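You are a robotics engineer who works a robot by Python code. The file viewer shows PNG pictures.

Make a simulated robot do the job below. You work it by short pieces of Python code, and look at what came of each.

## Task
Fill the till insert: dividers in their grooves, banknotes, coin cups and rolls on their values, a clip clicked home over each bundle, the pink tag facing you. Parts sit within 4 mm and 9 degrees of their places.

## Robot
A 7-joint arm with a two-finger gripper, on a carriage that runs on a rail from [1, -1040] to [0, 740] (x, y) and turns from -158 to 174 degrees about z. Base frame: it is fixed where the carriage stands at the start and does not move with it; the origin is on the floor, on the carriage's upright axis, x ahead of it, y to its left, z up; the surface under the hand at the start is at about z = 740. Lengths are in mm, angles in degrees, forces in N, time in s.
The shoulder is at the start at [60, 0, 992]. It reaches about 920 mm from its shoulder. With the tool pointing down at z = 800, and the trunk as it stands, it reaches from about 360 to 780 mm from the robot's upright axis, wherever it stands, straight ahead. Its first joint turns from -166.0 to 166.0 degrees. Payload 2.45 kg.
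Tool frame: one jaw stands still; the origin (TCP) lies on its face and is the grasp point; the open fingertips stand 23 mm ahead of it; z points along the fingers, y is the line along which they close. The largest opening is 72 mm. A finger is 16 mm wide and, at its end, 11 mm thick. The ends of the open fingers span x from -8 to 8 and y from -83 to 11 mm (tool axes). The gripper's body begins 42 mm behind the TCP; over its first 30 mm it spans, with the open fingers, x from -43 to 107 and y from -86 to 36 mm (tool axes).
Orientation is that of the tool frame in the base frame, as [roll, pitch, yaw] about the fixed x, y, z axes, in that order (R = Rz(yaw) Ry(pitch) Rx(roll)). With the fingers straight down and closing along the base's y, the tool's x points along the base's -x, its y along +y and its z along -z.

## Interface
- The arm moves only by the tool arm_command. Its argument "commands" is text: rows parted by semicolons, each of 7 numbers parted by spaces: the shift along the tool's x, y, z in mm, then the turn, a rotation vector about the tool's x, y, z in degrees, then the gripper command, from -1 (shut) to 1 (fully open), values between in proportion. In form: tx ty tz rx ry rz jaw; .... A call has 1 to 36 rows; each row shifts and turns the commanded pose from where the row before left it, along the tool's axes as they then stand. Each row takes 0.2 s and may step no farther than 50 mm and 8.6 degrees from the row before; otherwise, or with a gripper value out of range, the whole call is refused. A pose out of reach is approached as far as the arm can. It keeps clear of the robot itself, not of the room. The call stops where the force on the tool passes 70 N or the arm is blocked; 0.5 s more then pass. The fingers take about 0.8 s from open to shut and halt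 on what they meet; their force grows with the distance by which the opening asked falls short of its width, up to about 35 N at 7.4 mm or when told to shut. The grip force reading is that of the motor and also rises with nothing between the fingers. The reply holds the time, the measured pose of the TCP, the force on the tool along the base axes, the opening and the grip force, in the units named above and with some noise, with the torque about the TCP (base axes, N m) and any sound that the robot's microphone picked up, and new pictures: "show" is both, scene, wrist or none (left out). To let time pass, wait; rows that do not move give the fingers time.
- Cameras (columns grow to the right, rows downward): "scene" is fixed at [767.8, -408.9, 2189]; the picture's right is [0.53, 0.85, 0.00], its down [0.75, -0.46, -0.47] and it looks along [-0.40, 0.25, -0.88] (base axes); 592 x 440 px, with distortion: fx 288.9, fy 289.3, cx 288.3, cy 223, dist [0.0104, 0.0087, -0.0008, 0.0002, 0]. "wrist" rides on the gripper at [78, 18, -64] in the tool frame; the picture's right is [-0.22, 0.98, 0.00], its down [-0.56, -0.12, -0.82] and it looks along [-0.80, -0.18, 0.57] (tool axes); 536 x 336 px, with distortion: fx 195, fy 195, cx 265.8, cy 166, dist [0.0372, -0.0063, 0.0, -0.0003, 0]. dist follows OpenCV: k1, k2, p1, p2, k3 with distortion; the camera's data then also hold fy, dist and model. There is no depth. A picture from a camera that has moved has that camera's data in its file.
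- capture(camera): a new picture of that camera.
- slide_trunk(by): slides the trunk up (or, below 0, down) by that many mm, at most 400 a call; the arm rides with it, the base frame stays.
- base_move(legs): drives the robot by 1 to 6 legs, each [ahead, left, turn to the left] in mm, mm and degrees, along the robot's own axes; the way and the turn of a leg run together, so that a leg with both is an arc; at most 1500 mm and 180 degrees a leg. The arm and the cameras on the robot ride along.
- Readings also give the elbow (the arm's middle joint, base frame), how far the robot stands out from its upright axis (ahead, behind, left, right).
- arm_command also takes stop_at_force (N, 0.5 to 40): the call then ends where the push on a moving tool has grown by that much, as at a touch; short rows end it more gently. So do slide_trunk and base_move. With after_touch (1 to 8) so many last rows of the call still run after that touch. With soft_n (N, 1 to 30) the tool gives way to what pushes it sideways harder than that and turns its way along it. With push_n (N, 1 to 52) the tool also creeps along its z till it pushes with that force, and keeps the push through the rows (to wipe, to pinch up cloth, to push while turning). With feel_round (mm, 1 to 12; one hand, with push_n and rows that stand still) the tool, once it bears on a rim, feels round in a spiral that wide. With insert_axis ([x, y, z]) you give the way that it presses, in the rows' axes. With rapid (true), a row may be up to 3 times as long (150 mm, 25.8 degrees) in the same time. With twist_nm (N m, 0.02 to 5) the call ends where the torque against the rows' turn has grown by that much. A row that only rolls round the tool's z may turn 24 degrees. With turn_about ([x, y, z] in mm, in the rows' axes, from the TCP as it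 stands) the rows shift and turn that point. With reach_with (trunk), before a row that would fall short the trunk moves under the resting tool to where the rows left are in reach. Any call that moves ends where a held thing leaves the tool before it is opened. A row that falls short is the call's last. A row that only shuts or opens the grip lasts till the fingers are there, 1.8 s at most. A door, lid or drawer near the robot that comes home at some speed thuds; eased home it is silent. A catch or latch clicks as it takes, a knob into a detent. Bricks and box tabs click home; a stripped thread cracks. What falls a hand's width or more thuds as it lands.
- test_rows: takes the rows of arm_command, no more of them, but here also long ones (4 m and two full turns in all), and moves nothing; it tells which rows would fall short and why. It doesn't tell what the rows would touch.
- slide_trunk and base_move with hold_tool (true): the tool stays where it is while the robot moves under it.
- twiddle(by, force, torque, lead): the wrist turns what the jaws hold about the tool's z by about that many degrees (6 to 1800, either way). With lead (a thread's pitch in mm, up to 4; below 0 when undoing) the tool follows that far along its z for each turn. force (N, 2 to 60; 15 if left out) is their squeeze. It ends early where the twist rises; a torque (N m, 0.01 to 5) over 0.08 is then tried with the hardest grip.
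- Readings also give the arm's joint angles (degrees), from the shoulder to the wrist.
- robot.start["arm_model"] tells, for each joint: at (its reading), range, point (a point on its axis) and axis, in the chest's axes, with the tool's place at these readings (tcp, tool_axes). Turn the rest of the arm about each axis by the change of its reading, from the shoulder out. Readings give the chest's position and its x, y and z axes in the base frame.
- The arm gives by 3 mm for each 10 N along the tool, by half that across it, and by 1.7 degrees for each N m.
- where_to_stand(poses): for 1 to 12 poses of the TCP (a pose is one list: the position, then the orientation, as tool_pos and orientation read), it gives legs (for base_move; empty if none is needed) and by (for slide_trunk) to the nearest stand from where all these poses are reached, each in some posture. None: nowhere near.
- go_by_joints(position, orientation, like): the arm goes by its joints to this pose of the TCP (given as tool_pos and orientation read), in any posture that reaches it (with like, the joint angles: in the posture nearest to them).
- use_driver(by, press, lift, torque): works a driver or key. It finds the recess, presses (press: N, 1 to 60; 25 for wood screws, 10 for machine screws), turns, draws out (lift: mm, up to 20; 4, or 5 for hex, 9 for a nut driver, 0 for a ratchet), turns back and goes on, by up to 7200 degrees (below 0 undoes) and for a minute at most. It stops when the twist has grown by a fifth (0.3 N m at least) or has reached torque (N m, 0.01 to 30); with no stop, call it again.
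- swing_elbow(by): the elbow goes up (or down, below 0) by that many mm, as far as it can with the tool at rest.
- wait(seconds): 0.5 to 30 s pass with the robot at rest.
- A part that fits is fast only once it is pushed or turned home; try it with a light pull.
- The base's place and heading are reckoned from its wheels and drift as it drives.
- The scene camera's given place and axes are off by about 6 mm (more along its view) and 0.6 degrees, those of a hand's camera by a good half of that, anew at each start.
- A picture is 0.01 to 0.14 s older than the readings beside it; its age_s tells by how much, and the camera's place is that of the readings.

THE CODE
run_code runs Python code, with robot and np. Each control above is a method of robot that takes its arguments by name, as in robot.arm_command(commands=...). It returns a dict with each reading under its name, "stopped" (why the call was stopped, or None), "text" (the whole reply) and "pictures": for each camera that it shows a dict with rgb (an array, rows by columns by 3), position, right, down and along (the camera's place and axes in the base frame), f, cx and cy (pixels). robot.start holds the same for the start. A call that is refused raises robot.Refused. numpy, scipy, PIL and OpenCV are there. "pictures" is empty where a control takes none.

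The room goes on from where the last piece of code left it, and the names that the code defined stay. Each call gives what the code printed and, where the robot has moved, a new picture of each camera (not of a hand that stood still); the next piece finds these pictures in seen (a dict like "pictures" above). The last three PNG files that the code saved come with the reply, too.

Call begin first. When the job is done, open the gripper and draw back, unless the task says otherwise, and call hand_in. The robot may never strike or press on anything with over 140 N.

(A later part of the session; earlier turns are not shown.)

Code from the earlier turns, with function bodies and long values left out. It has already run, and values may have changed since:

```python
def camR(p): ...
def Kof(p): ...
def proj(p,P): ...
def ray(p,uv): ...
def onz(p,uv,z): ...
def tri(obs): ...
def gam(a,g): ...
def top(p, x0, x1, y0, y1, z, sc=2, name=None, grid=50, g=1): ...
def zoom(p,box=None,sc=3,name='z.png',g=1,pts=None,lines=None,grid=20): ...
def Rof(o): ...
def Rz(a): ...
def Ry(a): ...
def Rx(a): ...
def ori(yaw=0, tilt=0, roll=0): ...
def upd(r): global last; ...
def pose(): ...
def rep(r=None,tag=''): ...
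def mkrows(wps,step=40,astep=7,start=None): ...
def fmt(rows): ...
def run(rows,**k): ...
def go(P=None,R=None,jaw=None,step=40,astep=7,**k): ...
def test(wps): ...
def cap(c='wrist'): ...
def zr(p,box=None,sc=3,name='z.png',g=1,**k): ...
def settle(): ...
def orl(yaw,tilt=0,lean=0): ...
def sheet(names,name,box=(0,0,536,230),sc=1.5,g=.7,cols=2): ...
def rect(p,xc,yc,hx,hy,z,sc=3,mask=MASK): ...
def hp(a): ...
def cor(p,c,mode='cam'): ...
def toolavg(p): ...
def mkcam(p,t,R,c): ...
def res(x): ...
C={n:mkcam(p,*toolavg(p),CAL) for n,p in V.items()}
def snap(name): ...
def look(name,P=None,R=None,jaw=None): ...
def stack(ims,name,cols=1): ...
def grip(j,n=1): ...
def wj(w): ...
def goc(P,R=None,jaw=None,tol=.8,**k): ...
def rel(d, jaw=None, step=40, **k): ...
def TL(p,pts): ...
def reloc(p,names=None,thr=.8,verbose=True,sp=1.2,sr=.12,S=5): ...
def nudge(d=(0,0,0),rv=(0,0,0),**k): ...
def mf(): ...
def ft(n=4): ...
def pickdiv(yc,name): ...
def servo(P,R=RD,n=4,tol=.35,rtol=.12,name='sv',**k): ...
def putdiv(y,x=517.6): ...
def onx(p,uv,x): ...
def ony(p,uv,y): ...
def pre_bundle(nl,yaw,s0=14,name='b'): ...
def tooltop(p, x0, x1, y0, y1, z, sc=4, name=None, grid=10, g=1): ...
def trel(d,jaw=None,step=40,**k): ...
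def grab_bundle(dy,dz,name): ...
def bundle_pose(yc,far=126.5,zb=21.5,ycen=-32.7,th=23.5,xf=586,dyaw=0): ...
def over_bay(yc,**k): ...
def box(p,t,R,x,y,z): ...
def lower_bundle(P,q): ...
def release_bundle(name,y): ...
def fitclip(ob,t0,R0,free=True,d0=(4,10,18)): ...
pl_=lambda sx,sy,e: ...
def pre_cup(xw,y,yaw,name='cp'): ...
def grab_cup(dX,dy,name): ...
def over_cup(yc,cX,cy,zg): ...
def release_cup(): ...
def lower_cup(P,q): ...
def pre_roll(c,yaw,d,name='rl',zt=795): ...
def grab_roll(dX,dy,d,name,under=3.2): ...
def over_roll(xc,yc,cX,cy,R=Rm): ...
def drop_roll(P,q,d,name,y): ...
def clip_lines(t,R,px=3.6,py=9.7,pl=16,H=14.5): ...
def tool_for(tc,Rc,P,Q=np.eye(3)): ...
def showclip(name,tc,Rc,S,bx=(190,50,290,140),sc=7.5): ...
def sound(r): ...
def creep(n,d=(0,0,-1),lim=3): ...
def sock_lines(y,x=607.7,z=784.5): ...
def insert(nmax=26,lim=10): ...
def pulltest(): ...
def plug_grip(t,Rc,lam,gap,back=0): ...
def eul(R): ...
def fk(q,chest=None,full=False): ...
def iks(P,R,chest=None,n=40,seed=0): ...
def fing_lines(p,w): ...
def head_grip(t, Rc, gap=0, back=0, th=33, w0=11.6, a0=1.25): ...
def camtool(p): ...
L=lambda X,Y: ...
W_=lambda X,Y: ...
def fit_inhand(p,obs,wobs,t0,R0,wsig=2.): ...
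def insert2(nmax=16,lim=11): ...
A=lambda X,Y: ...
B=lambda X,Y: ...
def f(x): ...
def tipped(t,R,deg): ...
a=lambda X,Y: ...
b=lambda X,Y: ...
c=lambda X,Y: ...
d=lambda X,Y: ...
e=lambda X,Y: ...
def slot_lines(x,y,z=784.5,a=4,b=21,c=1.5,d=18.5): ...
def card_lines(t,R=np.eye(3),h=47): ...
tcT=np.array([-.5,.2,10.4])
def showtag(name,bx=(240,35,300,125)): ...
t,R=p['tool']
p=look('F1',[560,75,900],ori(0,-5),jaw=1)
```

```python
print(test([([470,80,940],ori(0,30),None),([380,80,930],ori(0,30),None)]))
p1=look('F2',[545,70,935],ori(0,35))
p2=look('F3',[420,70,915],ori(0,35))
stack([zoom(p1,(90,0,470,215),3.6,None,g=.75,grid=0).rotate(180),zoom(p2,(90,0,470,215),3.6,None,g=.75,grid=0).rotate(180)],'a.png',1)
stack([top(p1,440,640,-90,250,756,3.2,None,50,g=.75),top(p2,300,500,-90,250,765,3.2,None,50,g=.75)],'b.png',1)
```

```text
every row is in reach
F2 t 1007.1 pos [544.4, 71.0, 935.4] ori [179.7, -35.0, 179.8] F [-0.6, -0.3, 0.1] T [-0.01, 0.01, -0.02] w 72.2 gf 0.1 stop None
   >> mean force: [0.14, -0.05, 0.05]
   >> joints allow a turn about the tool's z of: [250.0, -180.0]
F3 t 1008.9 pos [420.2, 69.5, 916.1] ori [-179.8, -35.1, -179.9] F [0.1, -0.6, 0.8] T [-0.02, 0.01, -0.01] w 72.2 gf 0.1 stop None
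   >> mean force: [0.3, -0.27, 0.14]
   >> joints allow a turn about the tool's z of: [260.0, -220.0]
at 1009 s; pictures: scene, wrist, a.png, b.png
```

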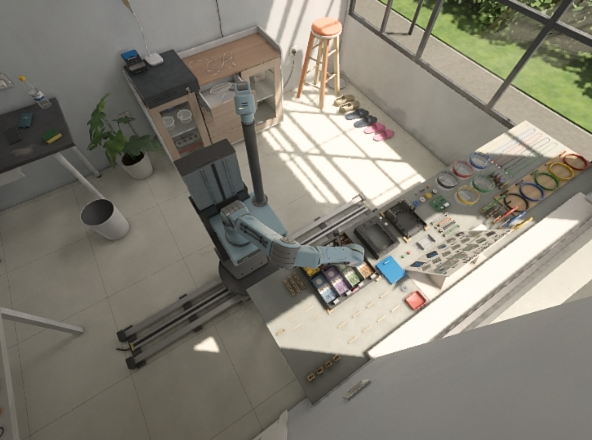

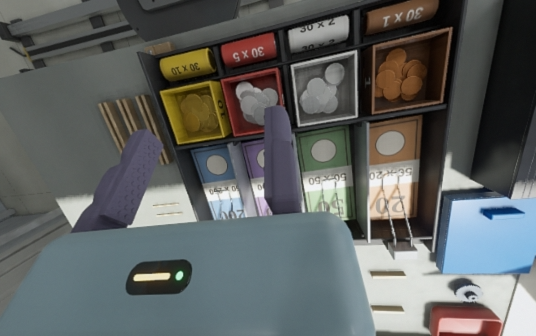

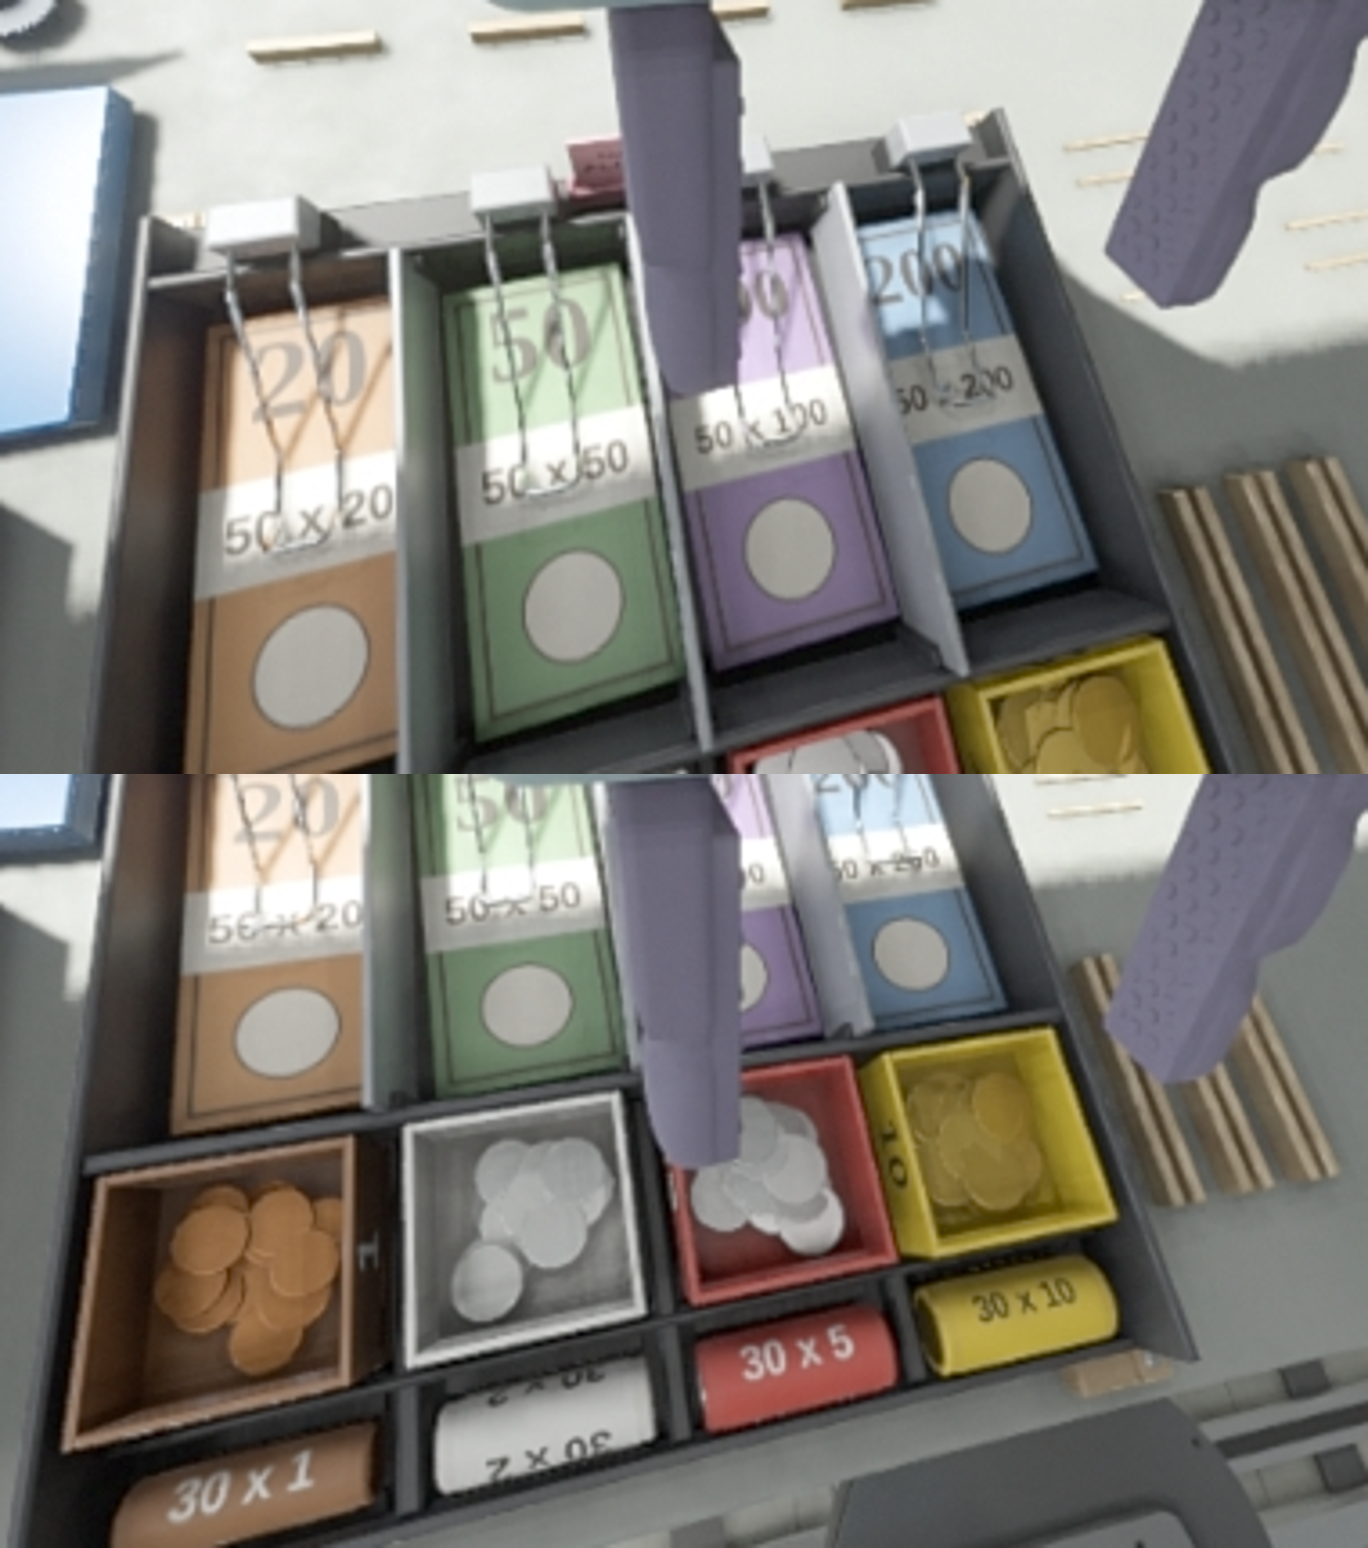

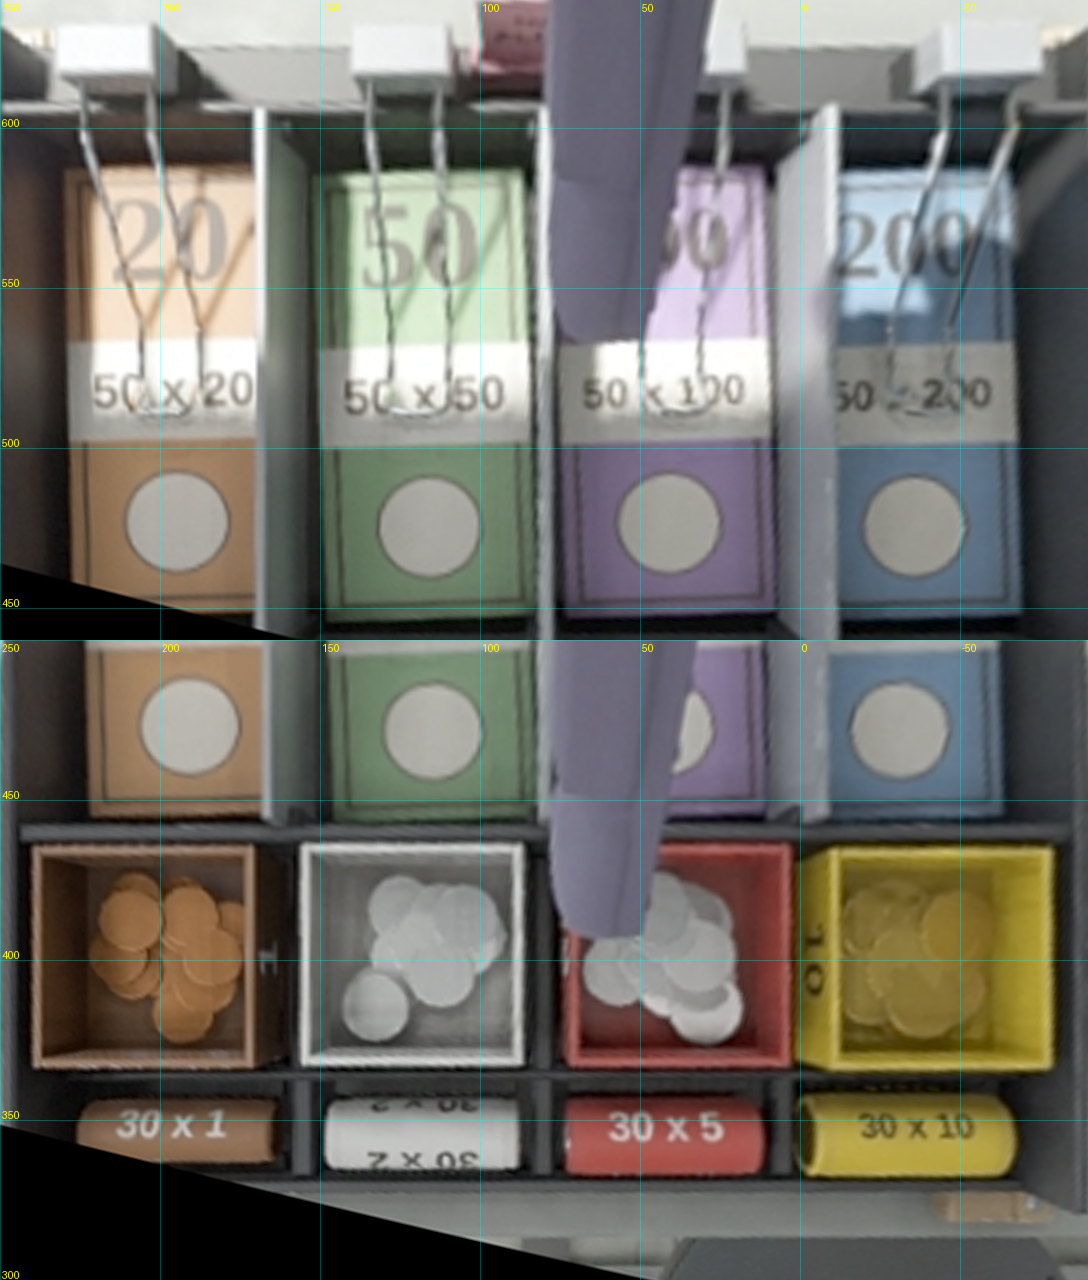

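```python
print(test([([430,-250,1020],ori(0,0),None)]))
go([430,-250,1020],ori(0,0),jaw=1,step=35); r=upd(robot.wait(seconds=2)); rep()
s=robot.capture(camera='scene'); s=s['pictures']['scene'] if 'pictures' in s else s
s0=robot.start['pictures']['scene']
stack([zoom(s0,(240,110,592,410),2.2,None,grid=0),zoom(s,(240,110,592,410),2.2,None,grid=0)],'a.png',2)
```

```text
every row is in reach
 t 1013.4 pos [430.3, -251.6, 1017.1] ori [-179.9, 0.4, -179.8] F [-0.6, -0.4, 1.0] T [-0.01, 0.0, 0.0] w 72.2 gf 0.1 stop None
   >> mean force: [0.06, 0.17, 0.01]
at 1013 s; pictures: scene, wrist, a.png
```

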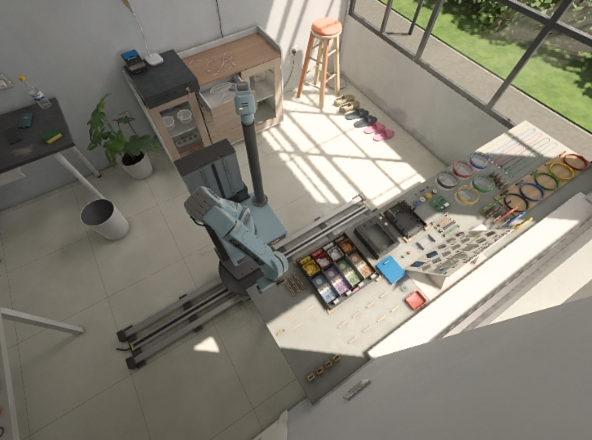

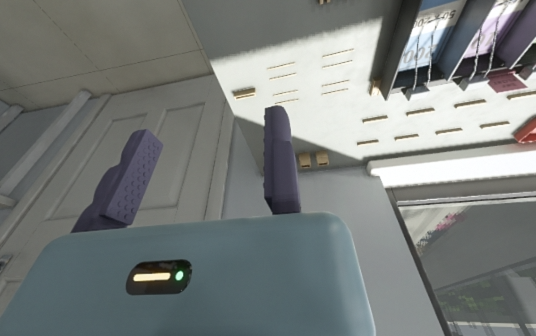

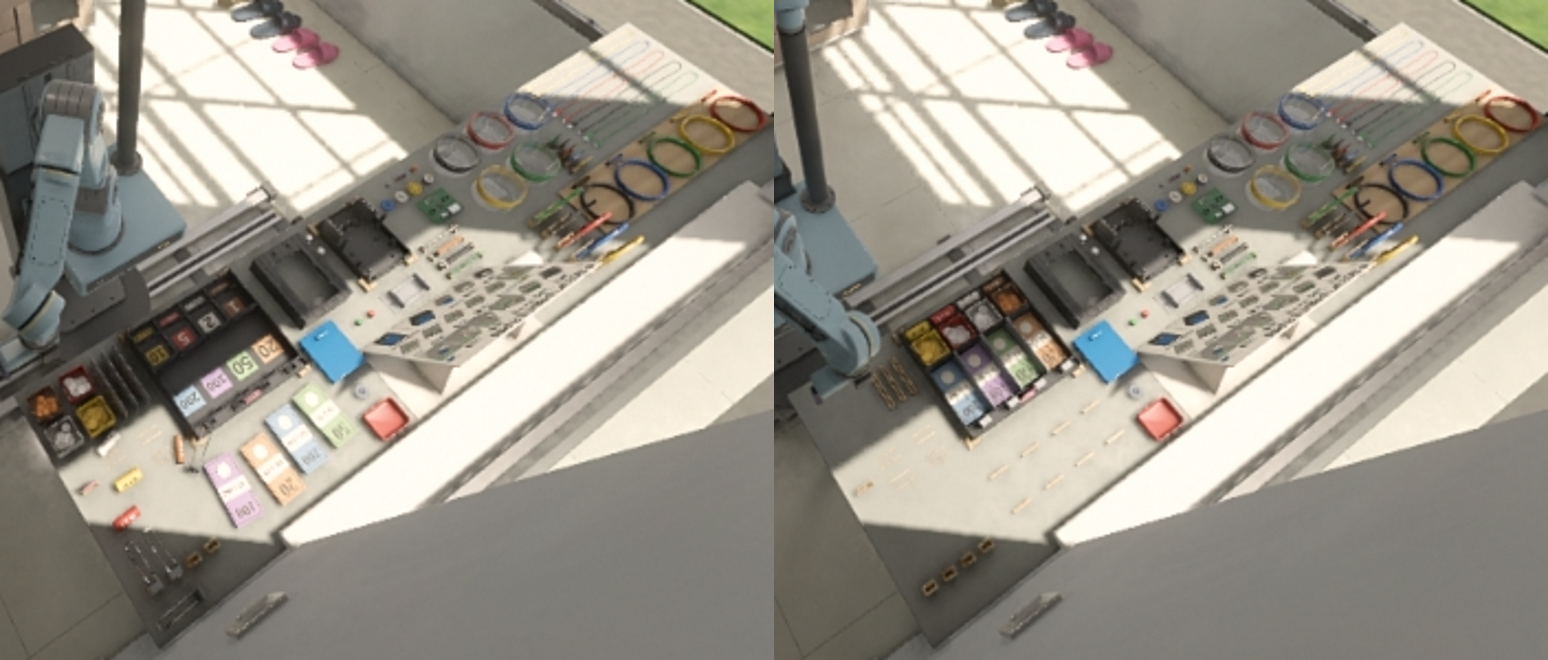

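Request:
hand_in()

```text
Handed in.
```

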